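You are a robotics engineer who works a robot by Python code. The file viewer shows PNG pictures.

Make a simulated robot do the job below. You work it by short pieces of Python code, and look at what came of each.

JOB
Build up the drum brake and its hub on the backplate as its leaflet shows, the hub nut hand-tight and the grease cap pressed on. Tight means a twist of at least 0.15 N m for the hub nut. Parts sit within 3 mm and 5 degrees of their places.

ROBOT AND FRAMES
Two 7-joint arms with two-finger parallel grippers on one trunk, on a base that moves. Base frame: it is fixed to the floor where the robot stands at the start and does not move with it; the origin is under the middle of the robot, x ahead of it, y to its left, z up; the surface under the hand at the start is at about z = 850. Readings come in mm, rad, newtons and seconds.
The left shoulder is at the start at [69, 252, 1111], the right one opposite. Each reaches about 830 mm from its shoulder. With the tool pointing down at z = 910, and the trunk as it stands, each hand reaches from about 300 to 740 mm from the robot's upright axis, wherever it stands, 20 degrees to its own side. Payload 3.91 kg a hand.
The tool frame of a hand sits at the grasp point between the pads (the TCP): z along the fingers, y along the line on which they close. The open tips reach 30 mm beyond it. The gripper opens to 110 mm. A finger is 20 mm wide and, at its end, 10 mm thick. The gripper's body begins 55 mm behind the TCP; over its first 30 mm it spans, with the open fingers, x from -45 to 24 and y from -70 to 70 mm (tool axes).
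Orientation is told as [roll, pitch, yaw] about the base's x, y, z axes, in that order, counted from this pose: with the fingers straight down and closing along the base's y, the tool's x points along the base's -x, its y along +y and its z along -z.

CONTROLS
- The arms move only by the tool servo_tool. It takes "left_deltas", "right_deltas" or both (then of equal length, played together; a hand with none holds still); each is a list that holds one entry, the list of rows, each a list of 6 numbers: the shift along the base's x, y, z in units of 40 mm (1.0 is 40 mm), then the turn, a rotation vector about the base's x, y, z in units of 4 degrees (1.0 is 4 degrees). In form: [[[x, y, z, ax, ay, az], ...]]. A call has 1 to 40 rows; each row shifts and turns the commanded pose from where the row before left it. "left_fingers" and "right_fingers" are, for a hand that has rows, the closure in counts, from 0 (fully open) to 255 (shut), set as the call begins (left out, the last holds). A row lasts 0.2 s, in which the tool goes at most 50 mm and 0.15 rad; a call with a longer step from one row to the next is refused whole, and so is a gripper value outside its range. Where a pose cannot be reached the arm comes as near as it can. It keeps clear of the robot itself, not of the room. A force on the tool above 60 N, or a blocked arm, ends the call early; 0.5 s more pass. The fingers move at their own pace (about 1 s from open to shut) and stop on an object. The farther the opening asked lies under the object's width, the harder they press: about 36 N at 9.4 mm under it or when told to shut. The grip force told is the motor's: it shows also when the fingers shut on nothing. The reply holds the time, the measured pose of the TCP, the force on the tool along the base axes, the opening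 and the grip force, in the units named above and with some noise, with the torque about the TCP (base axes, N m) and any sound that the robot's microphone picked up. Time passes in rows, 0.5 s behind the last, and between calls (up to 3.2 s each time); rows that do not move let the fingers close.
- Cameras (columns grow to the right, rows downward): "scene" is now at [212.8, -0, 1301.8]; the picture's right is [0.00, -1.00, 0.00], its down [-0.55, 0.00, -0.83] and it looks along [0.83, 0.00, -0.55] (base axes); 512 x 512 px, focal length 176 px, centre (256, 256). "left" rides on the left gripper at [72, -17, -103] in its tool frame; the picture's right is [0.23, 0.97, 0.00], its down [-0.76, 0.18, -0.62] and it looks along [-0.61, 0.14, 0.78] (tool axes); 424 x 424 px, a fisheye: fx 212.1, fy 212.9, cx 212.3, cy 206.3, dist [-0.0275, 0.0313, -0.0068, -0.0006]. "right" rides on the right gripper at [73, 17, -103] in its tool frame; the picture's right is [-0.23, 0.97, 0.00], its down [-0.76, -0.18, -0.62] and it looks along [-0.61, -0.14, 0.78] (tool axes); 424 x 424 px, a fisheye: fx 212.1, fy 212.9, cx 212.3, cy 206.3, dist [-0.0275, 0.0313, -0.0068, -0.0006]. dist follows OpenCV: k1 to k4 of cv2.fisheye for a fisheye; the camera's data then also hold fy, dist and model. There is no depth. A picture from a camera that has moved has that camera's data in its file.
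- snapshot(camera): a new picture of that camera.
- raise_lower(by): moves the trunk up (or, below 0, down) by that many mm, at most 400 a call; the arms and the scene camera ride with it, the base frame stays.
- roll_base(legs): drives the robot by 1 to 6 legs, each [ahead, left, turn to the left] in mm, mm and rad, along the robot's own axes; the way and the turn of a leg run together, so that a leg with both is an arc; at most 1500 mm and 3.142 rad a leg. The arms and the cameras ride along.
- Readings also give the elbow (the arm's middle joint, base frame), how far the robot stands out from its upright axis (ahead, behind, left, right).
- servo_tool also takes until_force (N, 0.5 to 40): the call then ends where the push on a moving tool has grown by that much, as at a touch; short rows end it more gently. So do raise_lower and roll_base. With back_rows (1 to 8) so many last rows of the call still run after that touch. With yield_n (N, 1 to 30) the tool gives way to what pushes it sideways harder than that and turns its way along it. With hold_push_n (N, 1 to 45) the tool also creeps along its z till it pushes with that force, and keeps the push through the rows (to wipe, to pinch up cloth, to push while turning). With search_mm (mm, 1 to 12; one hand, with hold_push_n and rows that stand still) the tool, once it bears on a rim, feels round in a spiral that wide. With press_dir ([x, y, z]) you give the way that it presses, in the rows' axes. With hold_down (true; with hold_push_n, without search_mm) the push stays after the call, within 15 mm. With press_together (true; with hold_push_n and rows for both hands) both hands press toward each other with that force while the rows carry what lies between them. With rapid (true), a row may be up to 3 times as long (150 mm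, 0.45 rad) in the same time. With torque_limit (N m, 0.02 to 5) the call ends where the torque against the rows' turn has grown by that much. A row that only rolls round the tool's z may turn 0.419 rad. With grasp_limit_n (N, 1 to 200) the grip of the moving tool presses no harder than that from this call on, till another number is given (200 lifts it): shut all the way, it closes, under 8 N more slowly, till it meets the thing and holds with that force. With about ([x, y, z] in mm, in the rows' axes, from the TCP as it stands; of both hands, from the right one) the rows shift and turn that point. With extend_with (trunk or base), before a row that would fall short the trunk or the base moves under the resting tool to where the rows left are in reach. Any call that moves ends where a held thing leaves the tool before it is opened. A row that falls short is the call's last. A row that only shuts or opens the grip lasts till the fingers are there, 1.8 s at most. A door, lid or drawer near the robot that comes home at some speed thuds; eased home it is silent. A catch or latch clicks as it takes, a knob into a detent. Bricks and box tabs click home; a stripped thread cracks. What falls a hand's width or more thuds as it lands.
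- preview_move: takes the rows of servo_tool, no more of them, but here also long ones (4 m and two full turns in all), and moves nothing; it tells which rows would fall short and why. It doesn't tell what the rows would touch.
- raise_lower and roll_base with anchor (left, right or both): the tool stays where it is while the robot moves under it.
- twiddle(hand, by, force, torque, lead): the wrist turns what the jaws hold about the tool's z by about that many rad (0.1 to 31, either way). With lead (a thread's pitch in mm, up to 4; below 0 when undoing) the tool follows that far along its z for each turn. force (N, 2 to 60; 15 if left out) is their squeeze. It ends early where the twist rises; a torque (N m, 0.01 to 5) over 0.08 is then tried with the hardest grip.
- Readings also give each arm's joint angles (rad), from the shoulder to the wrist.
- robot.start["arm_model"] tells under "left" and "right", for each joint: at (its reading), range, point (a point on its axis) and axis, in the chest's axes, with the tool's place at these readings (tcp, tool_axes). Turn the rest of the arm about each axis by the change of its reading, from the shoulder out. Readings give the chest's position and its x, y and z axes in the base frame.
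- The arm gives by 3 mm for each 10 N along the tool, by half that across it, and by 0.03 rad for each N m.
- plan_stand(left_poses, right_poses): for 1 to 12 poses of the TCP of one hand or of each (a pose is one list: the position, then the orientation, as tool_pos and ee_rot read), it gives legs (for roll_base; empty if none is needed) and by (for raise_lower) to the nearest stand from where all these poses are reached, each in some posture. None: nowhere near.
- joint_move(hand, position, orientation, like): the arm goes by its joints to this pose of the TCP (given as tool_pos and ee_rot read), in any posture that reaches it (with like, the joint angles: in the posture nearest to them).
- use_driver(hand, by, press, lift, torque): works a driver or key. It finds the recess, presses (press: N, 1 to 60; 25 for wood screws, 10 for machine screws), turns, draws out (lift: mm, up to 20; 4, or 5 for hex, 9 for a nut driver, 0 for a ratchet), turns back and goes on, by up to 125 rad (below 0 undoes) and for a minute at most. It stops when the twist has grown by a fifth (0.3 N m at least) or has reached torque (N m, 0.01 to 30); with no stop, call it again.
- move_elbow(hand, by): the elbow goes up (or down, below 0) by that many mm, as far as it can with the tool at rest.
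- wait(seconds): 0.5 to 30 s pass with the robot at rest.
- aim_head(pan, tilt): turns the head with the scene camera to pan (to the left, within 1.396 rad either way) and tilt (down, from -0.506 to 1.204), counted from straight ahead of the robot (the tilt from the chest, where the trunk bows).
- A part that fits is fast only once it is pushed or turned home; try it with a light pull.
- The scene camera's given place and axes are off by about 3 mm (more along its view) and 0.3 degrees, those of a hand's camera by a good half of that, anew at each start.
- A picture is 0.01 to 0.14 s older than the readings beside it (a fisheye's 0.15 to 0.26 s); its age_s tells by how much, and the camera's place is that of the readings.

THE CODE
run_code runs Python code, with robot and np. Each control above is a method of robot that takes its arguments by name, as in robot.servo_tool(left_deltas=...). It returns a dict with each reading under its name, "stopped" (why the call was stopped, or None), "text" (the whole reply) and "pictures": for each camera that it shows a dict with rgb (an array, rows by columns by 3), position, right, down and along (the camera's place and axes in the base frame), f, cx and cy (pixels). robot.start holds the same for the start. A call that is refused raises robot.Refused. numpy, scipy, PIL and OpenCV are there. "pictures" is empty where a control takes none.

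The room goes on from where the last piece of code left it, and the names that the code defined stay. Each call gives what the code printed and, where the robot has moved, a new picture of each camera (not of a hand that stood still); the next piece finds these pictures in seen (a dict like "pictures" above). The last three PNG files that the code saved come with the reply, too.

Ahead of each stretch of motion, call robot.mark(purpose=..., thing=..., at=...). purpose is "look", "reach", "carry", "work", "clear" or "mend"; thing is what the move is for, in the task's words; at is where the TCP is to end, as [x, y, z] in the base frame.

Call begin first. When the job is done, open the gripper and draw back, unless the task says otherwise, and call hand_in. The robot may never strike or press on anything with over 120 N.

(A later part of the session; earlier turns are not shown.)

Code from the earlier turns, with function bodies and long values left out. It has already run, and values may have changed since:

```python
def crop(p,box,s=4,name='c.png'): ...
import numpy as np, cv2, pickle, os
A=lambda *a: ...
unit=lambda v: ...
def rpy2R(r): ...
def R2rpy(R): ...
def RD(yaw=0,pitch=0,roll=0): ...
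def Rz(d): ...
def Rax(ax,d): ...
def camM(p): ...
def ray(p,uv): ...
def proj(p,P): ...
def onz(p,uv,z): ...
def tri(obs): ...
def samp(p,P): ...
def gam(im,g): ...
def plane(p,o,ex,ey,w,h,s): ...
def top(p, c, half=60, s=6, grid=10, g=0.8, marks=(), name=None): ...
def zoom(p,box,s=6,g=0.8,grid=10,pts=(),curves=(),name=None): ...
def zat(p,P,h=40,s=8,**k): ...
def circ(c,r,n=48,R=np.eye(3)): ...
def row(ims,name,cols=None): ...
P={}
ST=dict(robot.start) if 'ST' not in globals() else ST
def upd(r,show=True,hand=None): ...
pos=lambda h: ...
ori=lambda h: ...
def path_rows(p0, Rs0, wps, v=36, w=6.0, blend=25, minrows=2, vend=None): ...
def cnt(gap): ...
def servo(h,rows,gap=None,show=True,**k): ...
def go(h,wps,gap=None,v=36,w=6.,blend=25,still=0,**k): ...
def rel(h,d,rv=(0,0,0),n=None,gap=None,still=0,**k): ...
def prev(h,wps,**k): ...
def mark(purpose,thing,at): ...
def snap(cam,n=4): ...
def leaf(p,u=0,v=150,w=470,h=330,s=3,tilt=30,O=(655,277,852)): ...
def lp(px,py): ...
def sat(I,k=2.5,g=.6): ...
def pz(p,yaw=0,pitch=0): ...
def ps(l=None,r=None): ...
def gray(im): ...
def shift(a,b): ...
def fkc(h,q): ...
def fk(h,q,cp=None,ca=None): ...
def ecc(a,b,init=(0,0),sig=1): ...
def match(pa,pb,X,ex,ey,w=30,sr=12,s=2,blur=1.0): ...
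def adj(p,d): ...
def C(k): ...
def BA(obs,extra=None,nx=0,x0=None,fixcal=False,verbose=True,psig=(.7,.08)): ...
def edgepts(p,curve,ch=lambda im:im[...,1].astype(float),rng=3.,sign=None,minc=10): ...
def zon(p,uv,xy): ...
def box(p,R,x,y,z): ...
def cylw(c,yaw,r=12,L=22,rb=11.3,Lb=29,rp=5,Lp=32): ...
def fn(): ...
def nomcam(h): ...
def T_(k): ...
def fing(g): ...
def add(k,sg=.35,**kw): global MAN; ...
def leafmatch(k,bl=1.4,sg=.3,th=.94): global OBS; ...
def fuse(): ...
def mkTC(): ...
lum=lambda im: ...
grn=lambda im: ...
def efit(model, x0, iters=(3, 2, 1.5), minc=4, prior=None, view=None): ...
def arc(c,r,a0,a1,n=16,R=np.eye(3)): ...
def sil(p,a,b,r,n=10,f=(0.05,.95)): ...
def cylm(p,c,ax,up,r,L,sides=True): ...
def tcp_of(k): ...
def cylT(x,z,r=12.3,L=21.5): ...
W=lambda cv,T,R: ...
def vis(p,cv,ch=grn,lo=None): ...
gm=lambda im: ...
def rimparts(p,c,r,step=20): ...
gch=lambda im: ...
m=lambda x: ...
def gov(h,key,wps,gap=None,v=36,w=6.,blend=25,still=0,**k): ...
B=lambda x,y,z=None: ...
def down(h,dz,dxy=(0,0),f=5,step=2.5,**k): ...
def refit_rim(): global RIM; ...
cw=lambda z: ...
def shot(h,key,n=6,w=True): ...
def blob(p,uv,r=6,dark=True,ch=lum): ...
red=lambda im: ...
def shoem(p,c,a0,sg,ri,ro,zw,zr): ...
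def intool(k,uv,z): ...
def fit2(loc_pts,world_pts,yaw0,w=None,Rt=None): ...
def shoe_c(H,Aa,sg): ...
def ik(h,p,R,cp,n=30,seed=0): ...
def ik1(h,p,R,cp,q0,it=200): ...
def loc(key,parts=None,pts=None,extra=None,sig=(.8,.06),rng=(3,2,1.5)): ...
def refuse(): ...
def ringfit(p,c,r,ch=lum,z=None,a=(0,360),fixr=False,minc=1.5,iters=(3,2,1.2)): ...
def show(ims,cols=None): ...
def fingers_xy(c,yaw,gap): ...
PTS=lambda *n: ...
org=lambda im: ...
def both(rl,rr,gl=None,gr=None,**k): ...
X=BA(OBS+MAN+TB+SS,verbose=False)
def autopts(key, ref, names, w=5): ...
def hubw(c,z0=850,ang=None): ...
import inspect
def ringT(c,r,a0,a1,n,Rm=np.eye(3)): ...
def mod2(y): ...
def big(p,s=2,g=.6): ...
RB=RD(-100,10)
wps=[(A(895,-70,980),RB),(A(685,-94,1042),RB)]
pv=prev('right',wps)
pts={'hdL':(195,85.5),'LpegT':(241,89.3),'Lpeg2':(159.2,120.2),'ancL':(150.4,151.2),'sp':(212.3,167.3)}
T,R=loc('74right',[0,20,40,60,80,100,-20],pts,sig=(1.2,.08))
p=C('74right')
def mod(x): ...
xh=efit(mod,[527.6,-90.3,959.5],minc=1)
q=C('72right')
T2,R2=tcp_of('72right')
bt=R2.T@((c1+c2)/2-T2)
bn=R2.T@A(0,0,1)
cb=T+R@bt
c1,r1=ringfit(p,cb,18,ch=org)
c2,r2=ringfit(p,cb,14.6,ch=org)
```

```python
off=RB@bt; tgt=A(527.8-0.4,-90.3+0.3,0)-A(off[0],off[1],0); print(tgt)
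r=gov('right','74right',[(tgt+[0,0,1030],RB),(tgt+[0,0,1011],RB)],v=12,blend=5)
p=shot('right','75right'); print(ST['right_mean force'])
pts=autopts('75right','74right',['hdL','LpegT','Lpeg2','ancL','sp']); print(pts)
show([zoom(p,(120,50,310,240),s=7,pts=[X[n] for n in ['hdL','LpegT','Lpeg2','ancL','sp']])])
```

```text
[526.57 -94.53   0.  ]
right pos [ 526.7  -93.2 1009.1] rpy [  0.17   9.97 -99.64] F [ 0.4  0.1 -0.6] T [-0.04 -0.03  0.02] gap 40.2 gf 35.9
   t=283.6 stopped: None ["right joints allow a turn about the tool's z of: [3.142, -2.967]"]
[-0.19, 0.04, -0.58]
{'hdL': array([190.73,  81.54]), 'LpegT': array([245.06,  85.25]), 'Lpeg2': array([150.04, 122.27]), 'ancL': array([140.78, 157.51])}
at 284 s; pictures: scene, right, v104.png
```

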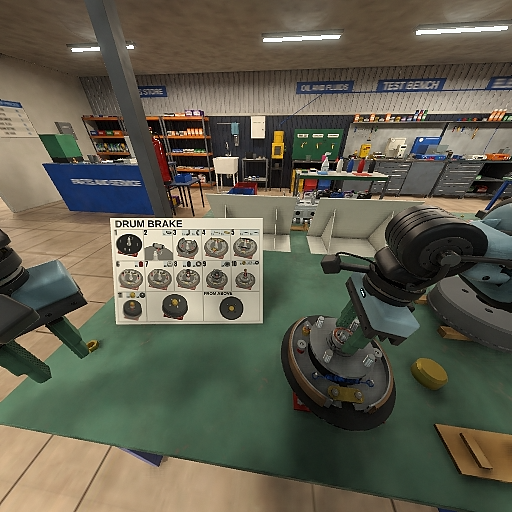

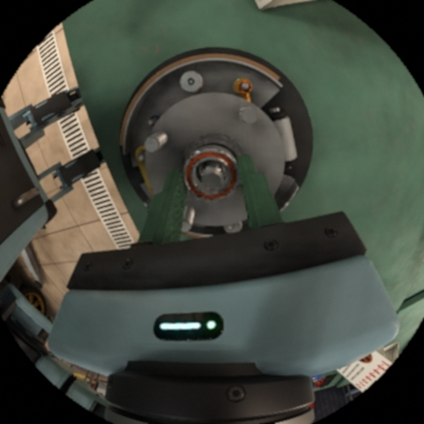

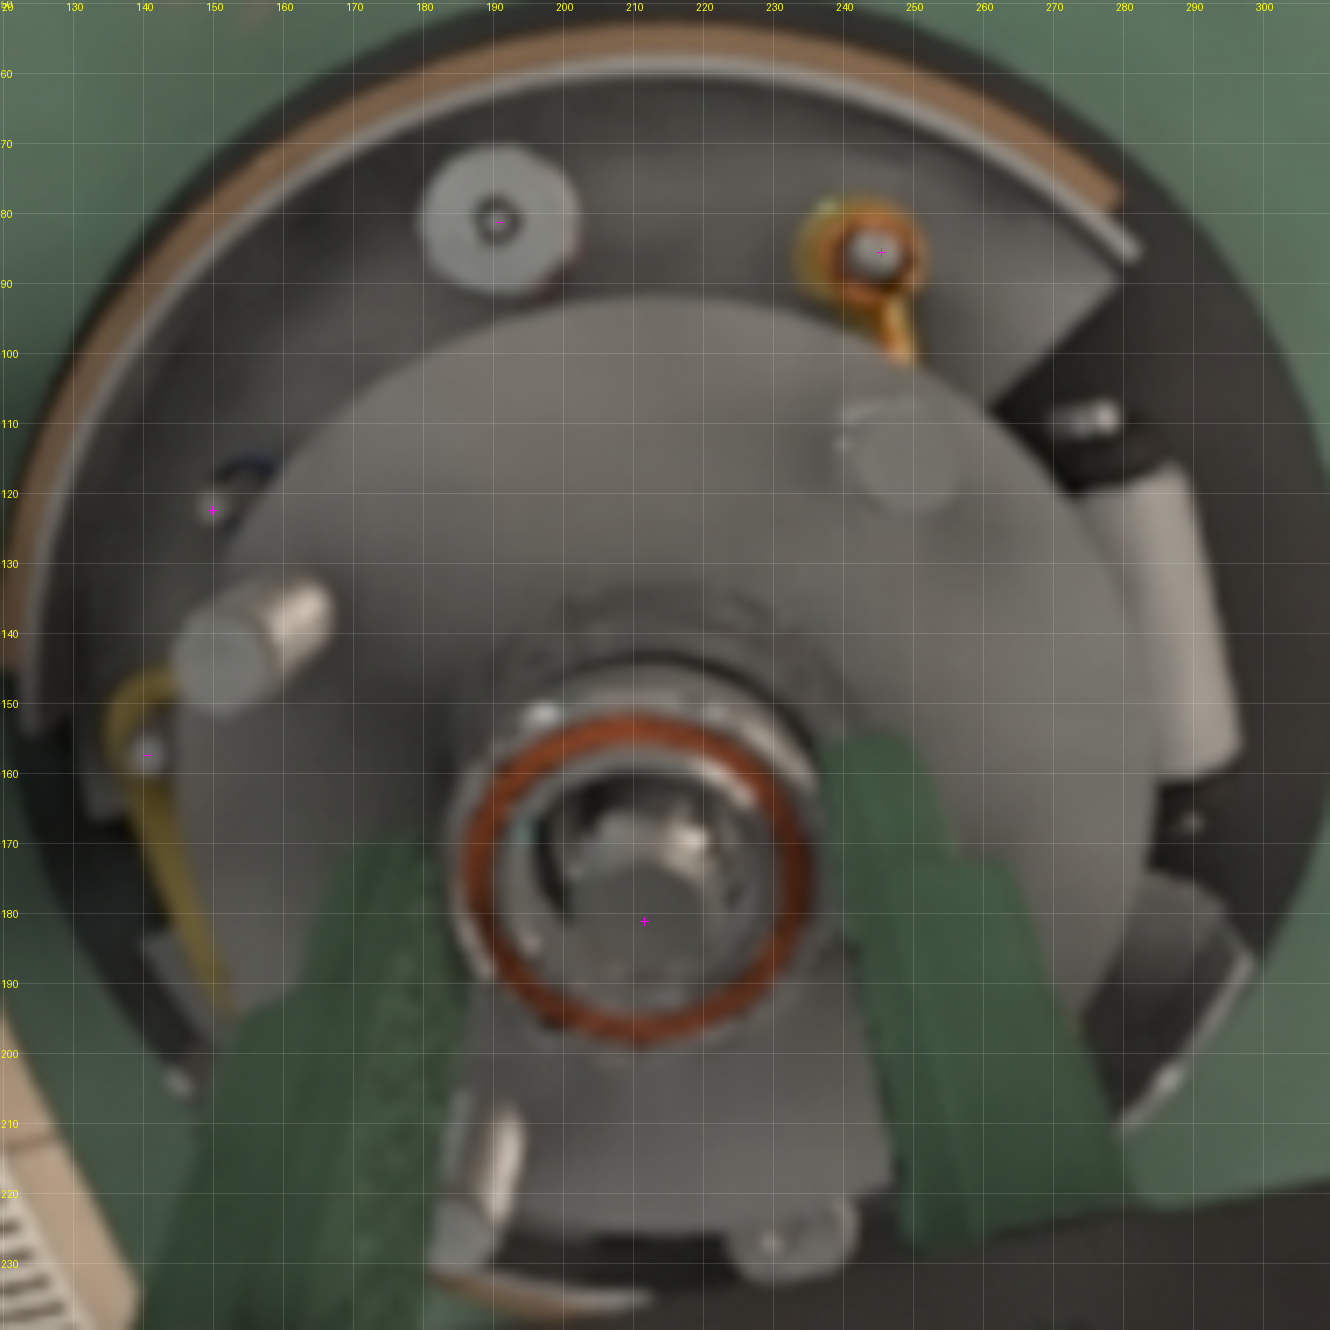

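```python
pts={'hdL':(190.6,81.1),'LpegT':(244.6,85.2),'Lpeg2':(149.8,122),'ancL':(140.5,157.2)}
T,R=loc('75right',[],pts,sig=(1.5,.08))
p=C('75right'); print('bearing top',T+R@bt)
def mod(x): return [(p,arc([x[0],x[1],x[2]],60,62,135,20),lum,0),(p,arc([x[0],x[1],x[2]],60,-30,10,12),lum,0),(p,arc([x[0],x[1],x[2]],60,-115,-92,8),lum,0)]
xh=efit(mod,[527.9,-90.3,959.5],minc=1)
print(onz(p,(210.6,181.3),993.4))
```

```text
75right d [ 0.38  0.6  -0.56  0.   -0.    0.01] parts [] pt res [-0.1   0.02  0.21  0.04 -0.05  0.1  -0.05 -0.15] rms 0.29
   tcp [ 526.1   -94.18 1010.23] rpy [  0.22   9.84 -99.63] reading [ 526.7  -93.2 1009.4]
bearing top [526.99 -89.73 985.41]
fit [528.72 -90.44 959.58] rms 0.35 n [19, 8, 8]
[527.2 -90.8 993.4]
at 284 s; pictures: none, as the robot has not moved
```

```python
r=down('right',13,dxy=(0.9,-0.6),f=4,step=1.6)
p=shot('right','76right'); print(ST['right_mean force'])
pts=autopts('76right','75right',['hdL','LpegT','Lpeg2','ancL']); T,R=loc('76right',[],pts,sig=(1.5,.08)); print('bearing top',T+R@bt)
show([zoom(p,(150,110,270,230),s=8)])
```

```text
right pos [ 527.8  -95.1 1001.2] rpy [  0.17   9.85 -99.64] F [ 1.3 -0.6  0.4] T [ 0.    0.03 -0.01] gap 40.2 gf 35.3
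   t=286.6 stopped: stopped in row 9 (right hand): the force on the tool changed by as much as was asked; the commanded pose now lies on the row's line, as far along as the tool got ["right joints allow a turn about the tool's z of: [3.142, -2.967]", "stopped in row 9 (right hand): the force on the tool changed by as much as was asked; the commanded pose now lies on the row's line, as far along as the tool got"]
[0.3, -0.08, 0.53]
76right d [-0.08  0.35 -0.07 -0.01  0.   -0.  ] parts [] pt res [-0.08 -0.19 -0.07  0.11  0.22 -0.21 -0.04  0.43] rms 0.45
   tcp [ 527.36  -95.5  1000.47] rpy [  0.2    9.93 -99.62] reading [ 527.8  -95.2 1001.2]
bearing top [528.24 -91.01 975.65]
at 287 s; pictures: scene, right, v105.png
```

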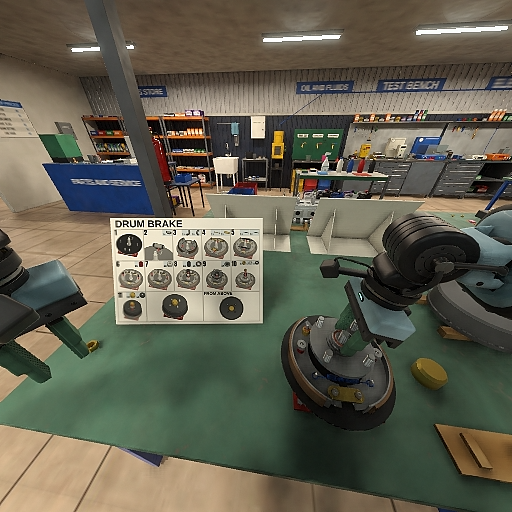

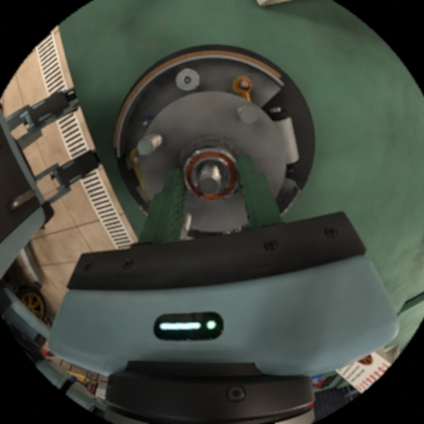

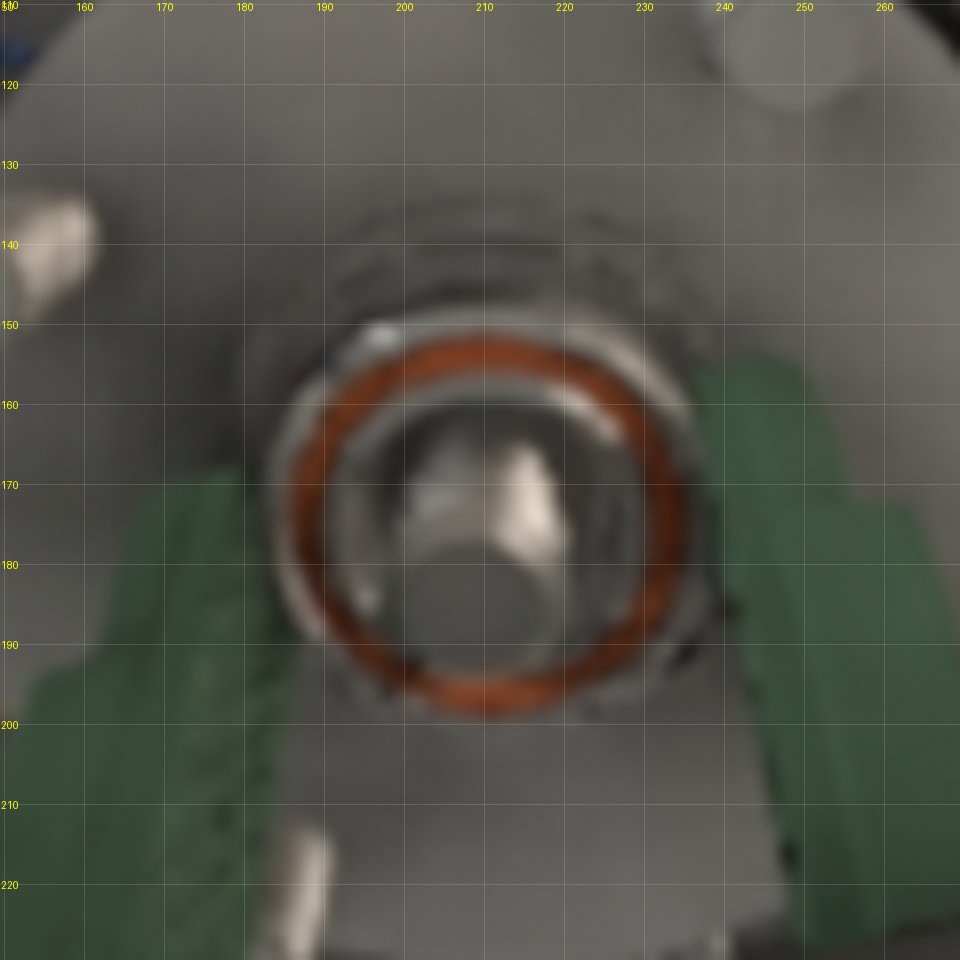

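```python
mark('clear','outer bearing',[527.5,-95,1003])
r=rel('right',(0,0,1.0),n=1,gap=48)
print(ST.get('heard'), 'heard' in r)
p=shot('right','77right'); s=shot('scene','77scene',w=False)
pts=autopts('77right','76right',['hdL','LpegT','Lpeg2','ancL']); T,R=loc('77right',[],pts,sig=(1.5,.08)); p=C('77right')
def mod(x): return [(p,arc([527.8,-90.4,x[2]]+A(x[0],x[1],0),17.95,0,360,40),org,0),(p,arc([527.8,-90.4,x[2]]+A(x[0],x[1],0),14.97,0,360,40),org,0)]
x=efit(mod,[0,0,970],prior=[1,1,10])
show([zoom(p,(150,110,270,230),s=8,curves=[m[1] for m in mod(x)]),zat(s,A(527.6,-90.3,970),h=40,s=12)])
```

```text
right pos [ 527.1  -96.1 1000.5] rpy [  0.17   9.85 -99.64] F [-0.1 -0.1 -0.6] T [-0.02 -0.02  0.02] gap 48.4 gf 0.0
   t=287.8 stopped: None ["right joints allow a turn about the tool's z of: [3.142, -2.967]"]
snap False
77right d [ 0.41  0.19 -0.53  0.   -0.    0.01] parts [] pt res [ 0.01  0.18  0.13 -0.08 -0.12  0.02 -0.04 -0.11] rms 0.26
   tcp [ 527.39  -95.32 1001.24] rpy [  0.23   9.91 -99.59] reading [ 527.   -96.  1000.5]
fit [  0.56  -0.34 970.76] rms 0.27 n [37, 37]
at 288 s; pictures: scene, right, v106.png
```

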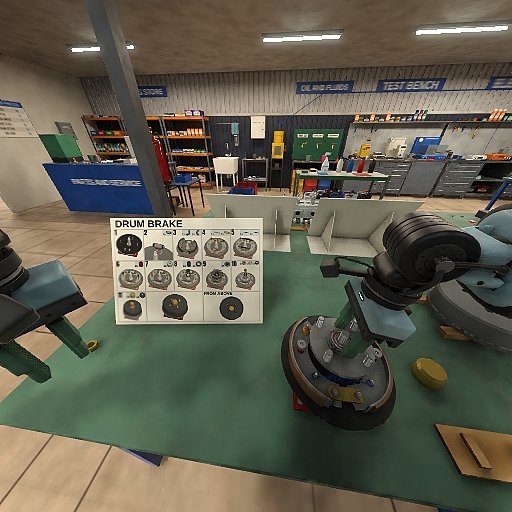

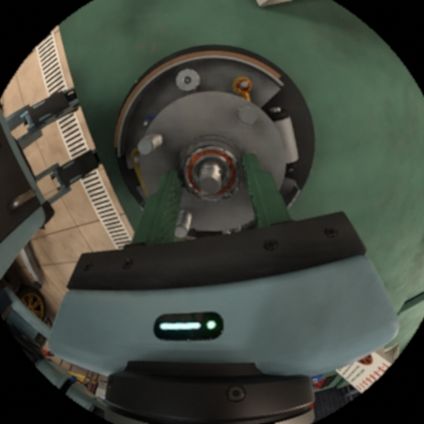

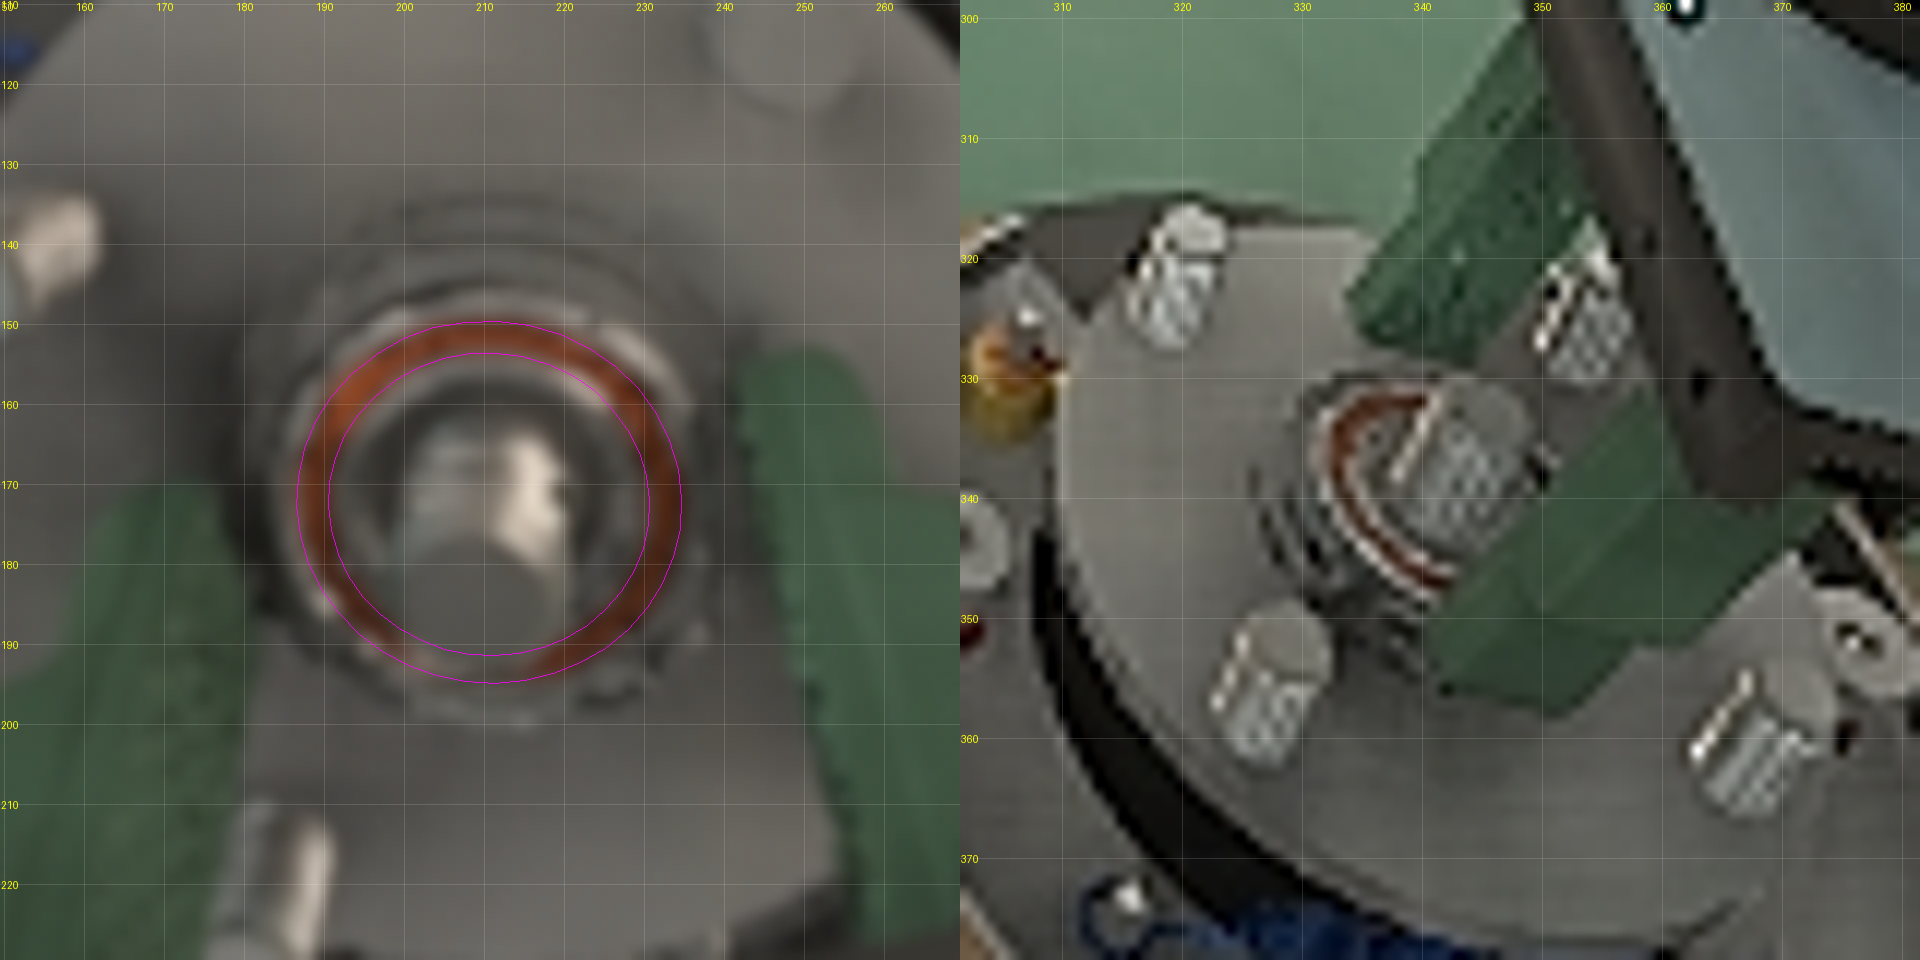

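```python
W=A(388,-365.9,866); N=A(580,496,862)
ims=[zat(C(k),W,h=24,s=10) for k in ['64right','65right','68right','0scene']]
ims+=[zat(C(k),N,h=24,s=10) for k in ['69left','69scene','67left','0scene']]
show(ims,cols=4)
cands=[]
for k in P:
    q=C(k); d=W-q['position']; 
    if d@q['along']>0 and np.linalg.norm(d)<260:
        uv=proj(q,W[None])[0]; cands.append((k,int(np.linalg.norm(d)),uv.round()))
print(cands)
cands=[]
for k in P:
    q=C(k); d=N-q['position']; 
    if d@q['along']>0 and np.linalg.norm(d)<300:
        uv=proj(q,N[None])[0]; cands.append((k,int(np.linalg.norm(d)),uv.round()))
print(cands)
```

```text
[('22right', 235, array([ 32., 102.])), ('23right', 209, array([  5., 113.])), ('27right', 211, array([222., 208.])), ('28right', 187, array([226., 229.])), ('29right', 203, array([229., 242.])), ('33right', 198, array([ 80., 140.])), ('34right', 174, array([ 59., 158.])), ('44right', 152, array([224.,  65.])), ('47right', 123, array([227.,  67.])), ('51right', 253, array([108., -99.]))]
[('3left', 265, array([199., 232.])), ('4left', 234, array([192., 267.])), ('5left', 233, array([192., 269.])), ('44left', 246, array([203., 250.]))]
at 288 s; pictures: v107.png
```

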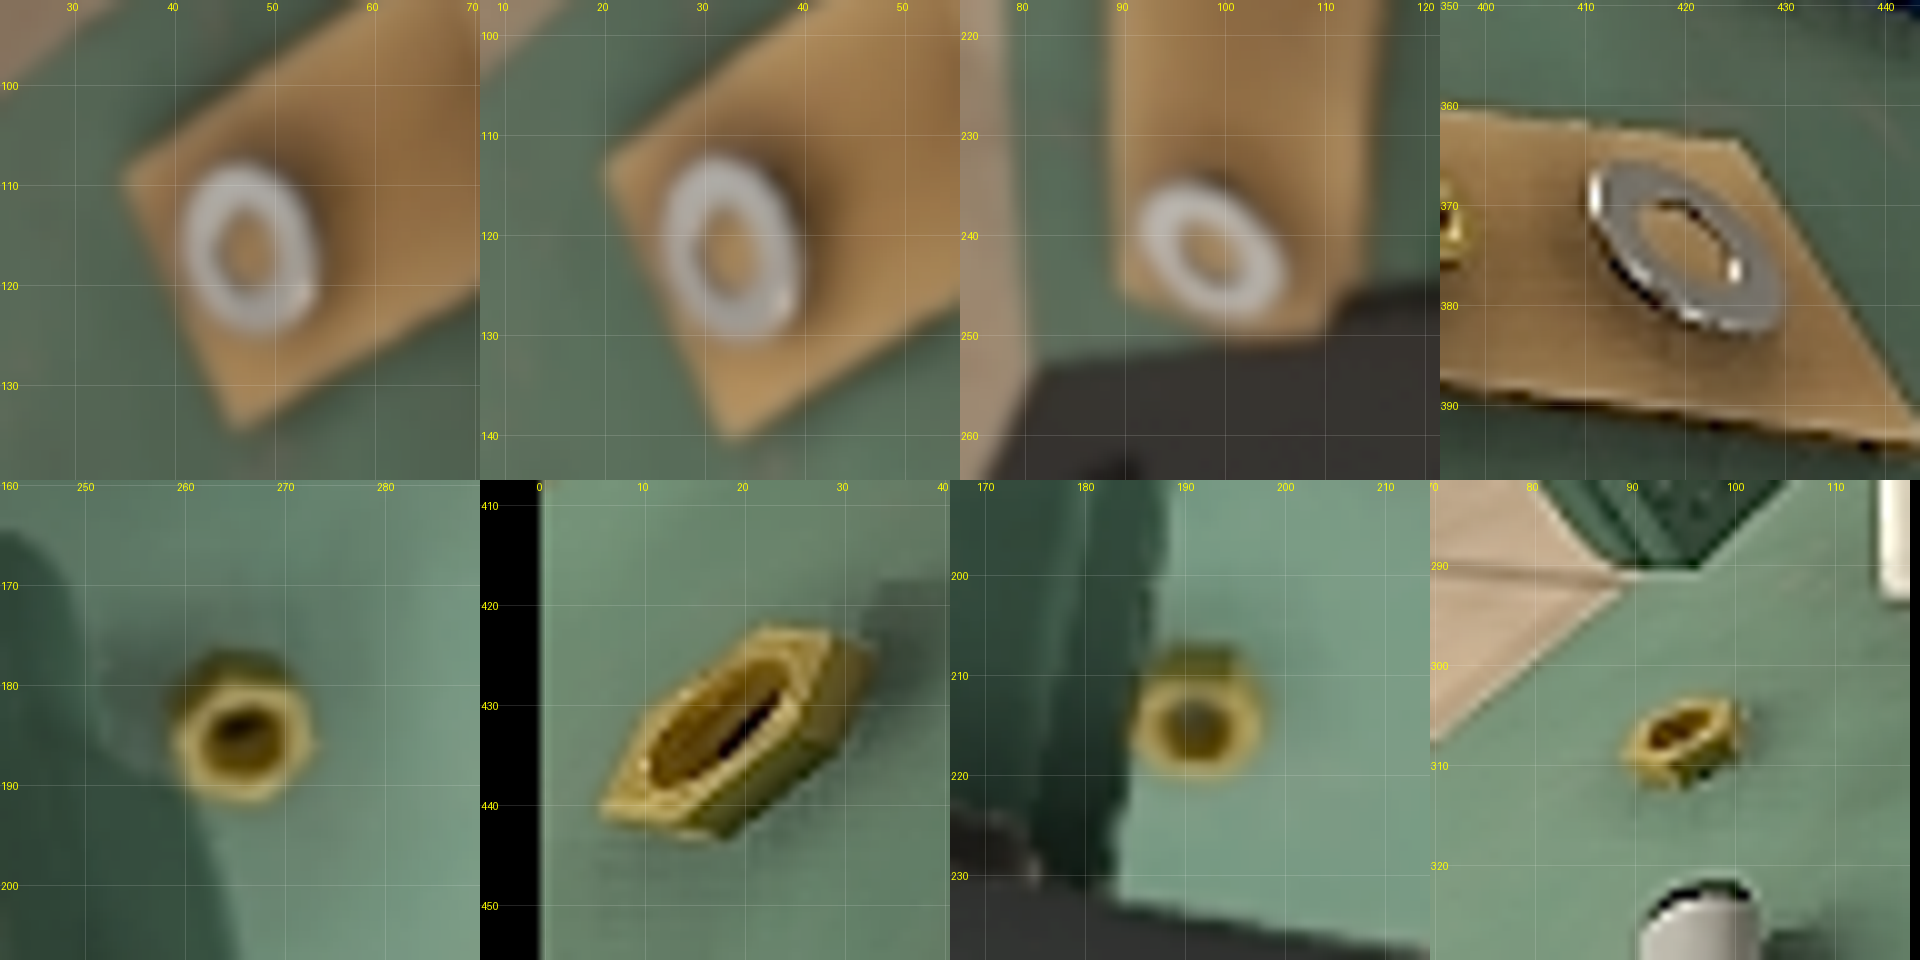

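```python
ims=[zat(C(k),W,h=34,s=7) for k in ['47right','44right','27right','34right']]
def topv(k,c): return top(C(k),c,half=22,s=10,grid=5)
ims+=[topv(k,N) for k in ['69scene','4left','44left','69left']]
show(ims,cols=4)
print(X['wsh'])
```

```text
[ 388.   -365.88  865.76]
at 288 s; pictures: v108.png
```

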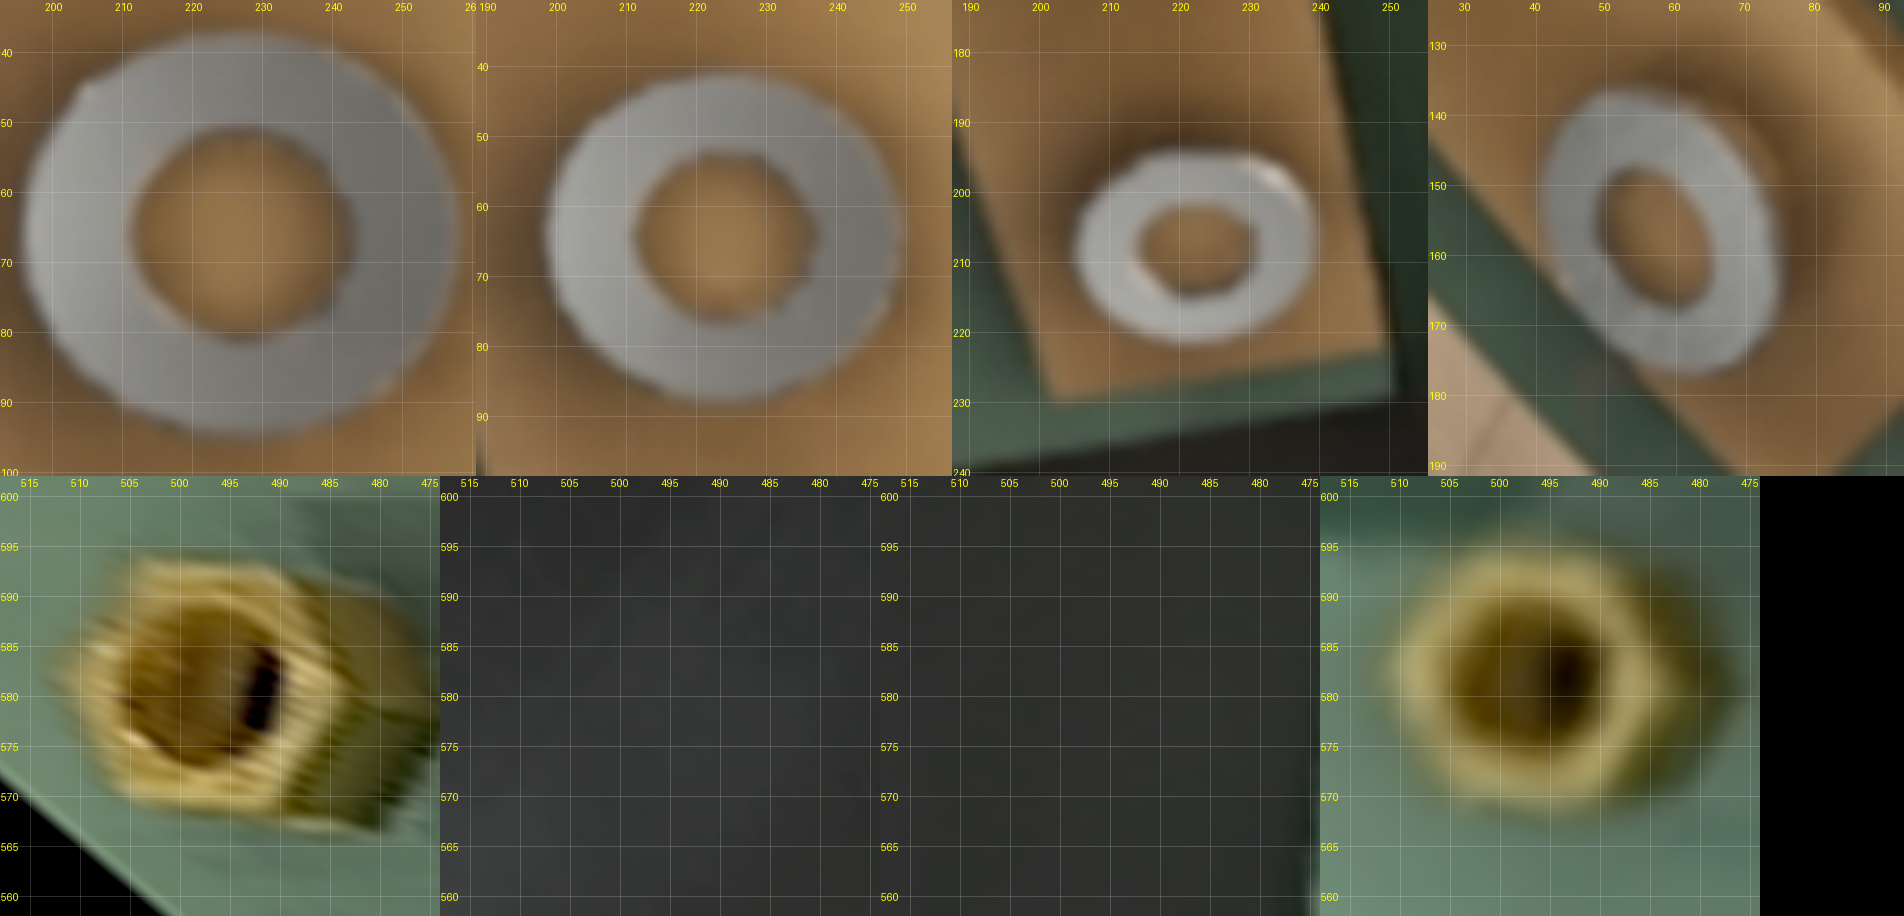

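```python
p0=pos('right')
for yw in (-100,-80,-60):
    print(yw); prev('right',[(A(p0[0],p0[1]-2,1040),RB),(A(450,-250,1020),RD(yw,4)),(A(388,-366,930),RD(yw)),(A(388,-366,891),RD(yw))])
for yw in (27,87):
    print(yw); prev('left',[(A(581,497,960),RD(yw)),(A(581,497,884),RD(yw)),(A(560,400,1040),RD(yw)),(A(527.6,-90,1040),RD(yw)),(A(527.6,-90,1003),RD(yw))])
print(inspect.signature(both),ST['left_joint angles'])
```

```text
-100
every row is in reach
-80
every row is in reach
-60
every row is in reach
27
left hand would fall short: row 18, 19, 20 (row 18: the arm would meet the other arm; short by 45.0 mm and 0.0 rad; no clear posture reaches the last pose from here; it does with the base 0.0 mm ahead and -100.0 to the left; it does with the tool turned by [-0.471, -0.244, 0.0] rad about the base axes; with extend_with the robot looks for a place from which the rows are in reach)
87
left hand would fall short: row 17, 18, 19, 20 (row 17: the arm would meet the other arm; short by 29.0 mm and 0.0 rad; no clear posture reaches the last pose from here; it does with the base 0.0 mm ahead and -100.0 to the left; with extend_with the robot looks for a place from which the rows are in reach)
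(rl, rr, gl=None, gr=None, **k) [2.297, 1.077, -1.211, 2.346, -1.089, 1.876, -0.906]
at 288 s; pictures: scene
```

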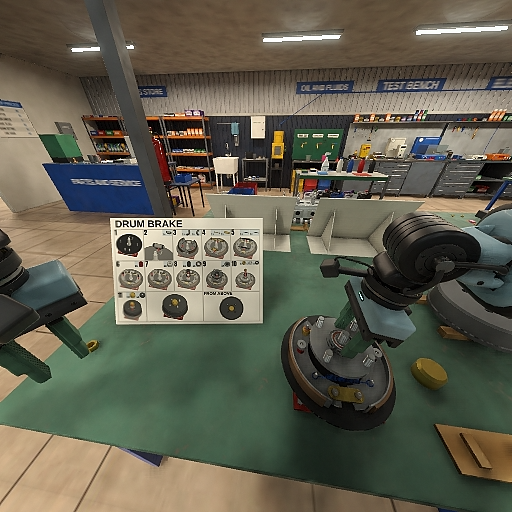

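```python
mark('reach','washer and hub nut',[388,-366,892])
RW=RD(-90); RN=RD(87)
p0=pos('right')
rr=path_rows(p0,ori('right'),[(A(p0[0]-1,p0[1]-4,1042),RB),(A(440,-260,1015),RD(-93,3)),(A(388,-366,960),RW),(A(388,-366,925),RW)],34,6,25)
rl=path_rows(pos('left'),ori('left'),[(A(575,488,975),RD(82)),(A(581,497.3,920),RN)],24,6,30)
print(len(rr),len(rl))
r=both(rl,rr,44,52)
p=shot('right','78right'); l=shot('left','78left',w=False); s=shot('scene','78scene',w=False)
show([zat(p,W,h=50,s=8),zat(l,N,h=40,s=10)])
show([zat(s,A(527.6,-90.3,970),h=40,s=14)])
```

```text
14 14
left pos [581.7 497.4 918.6] rpy [ 0.06 -0.06 86.75] F [ 0.   0.1 -0.3] T [0.04 0.01 0.02] gap 43.6 gf 0.1
right pos [ 387.3 -364.5  924.5] rpy [  0.06   0.   -90.01] F [ 0.2  0.2 -0.4] T [ 0.01  0.01 -0.01] gap 51.8 gf 0.0
   t=291.6 stopped: None ["left joints allow a turn about the tool's z of: [1.92, -4.014]", "right joints allow a turn about the tool's z of: [4.014, -1.92]"]
at 292 s; pictures: scene, right, left, v109.png, v110.png
```

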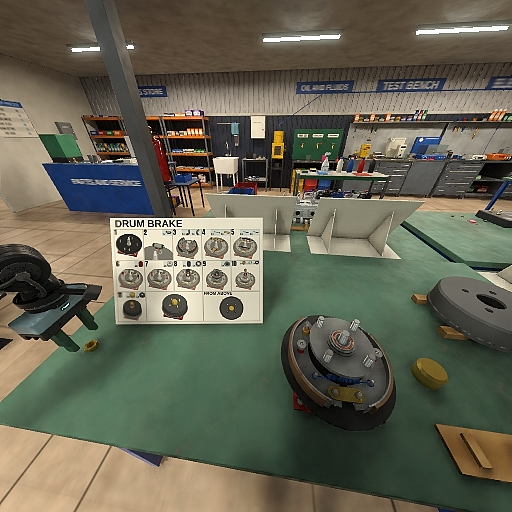

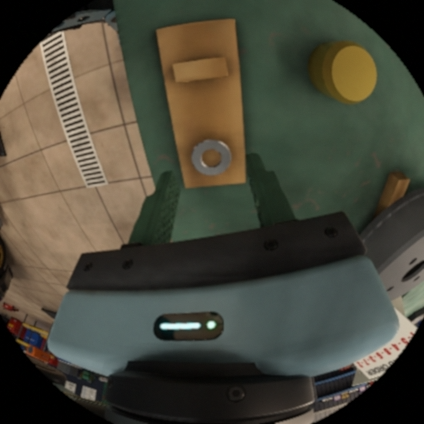

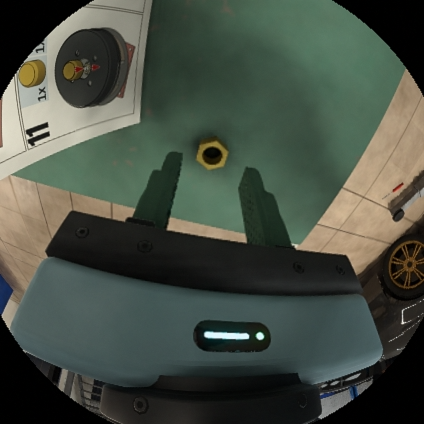

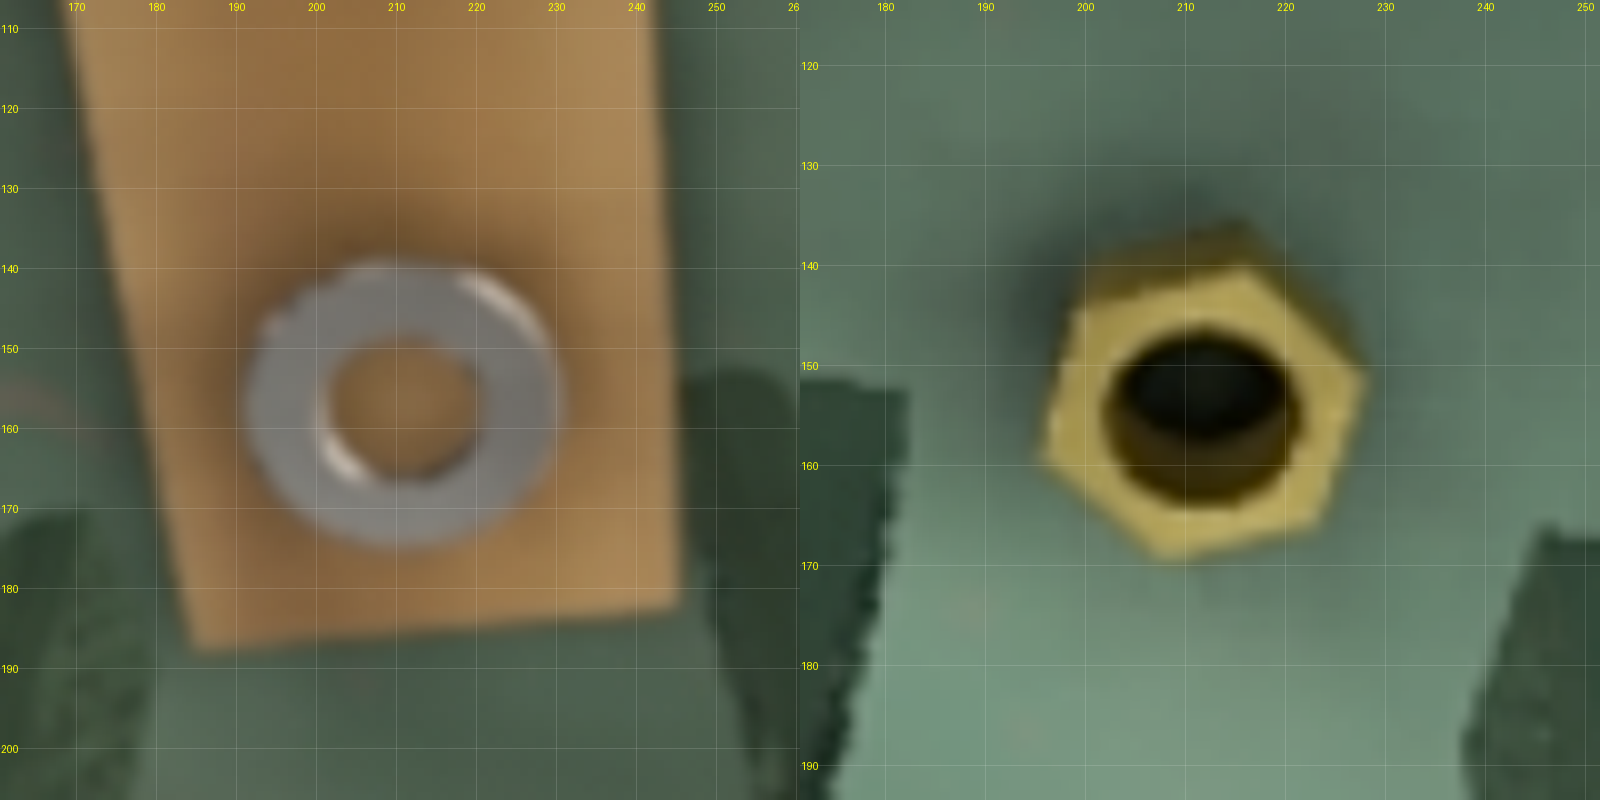

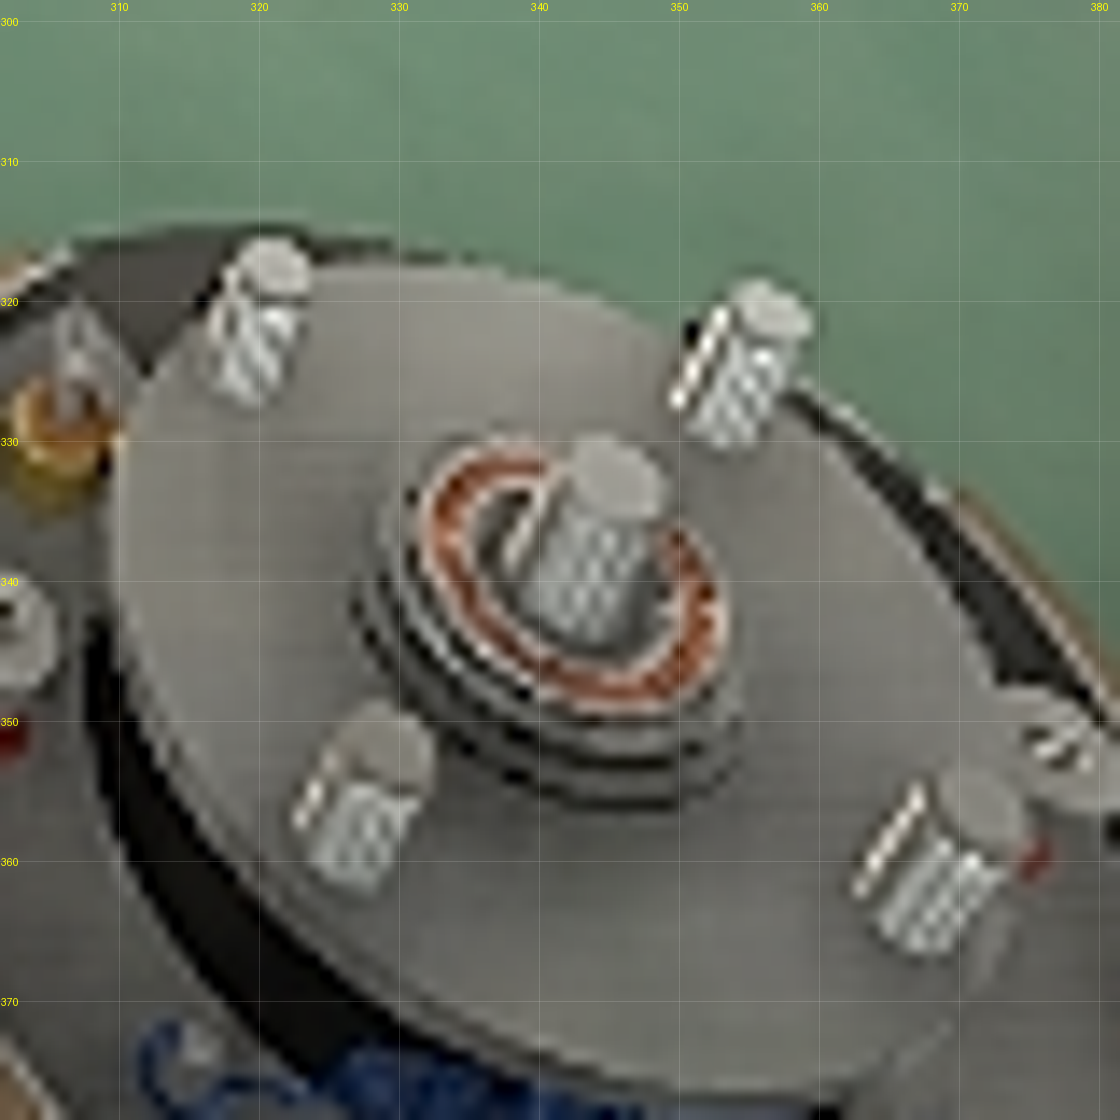

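```python
p=C('78right'); l=C('78left')
sat=lambda a:(a[...,0].astype(float)-a[...,2].astype(float))
def modw(x): return [(p,arc([x[0],x[1],865.8],x[2],180,360,30),sat,0),(p,arc([x[0],x[1],865.8],x[3],0,180,30),sat,0)]
xw=efit(modw,[388,-365.9,17.7,8.8],minc=1)
q=C('47right'); 
def modw2(x): return [(q,arc([x[0],x[1],865.8],x[2],0,360,40),sat,0),(q,arc([x[0],x[1],865.8],x[3],0,360,40),sat,0)]
xw2=efit(modw2,[388,-365.9,17.7,8.8],minc=1)
uvs=[(216.3,140.2),(228.2,151.2),(223.2,165.8),(208,169.8),(195.2,159.2),(199,144.3)]
H=np.array([onz(l,u,862) for u in uvs]); cN=H.mean(0); d=H-cN
print(cN,np.linalg.norm(d,axis=1),np.degrees(np.arctan2(d[:,1],d[:,0]))%60)
print(onz(l,(215.8,135),850)-H[0], tcp_of('78left')[0],tcp_of('78right')[0])
show([zat(p,W,h=40,s=10,curves=[m[1] for m in modw(xw)]),zoom(l,(0,0,160,180),s=6,grid=50)])
```

```text
fit [ 387.13 -366.02   17.38    8.26] rms 0.12 n [30, 30]
fit [ 387.93 -365.16   17.27    8.42] rms 0.19 n [40, 40]
[580.71 497.23 862.  ] [13.87 14.01 13.82 14.06 14.12 14.14] [24.39 25.55 24.71 26.99 24.3  25.59]
[  0.25  -0.19 -12.  ] [580.36 497.58 918.57] [ 387.27 -364.29  925.67]
at 292 s; pictures: v111.png
```

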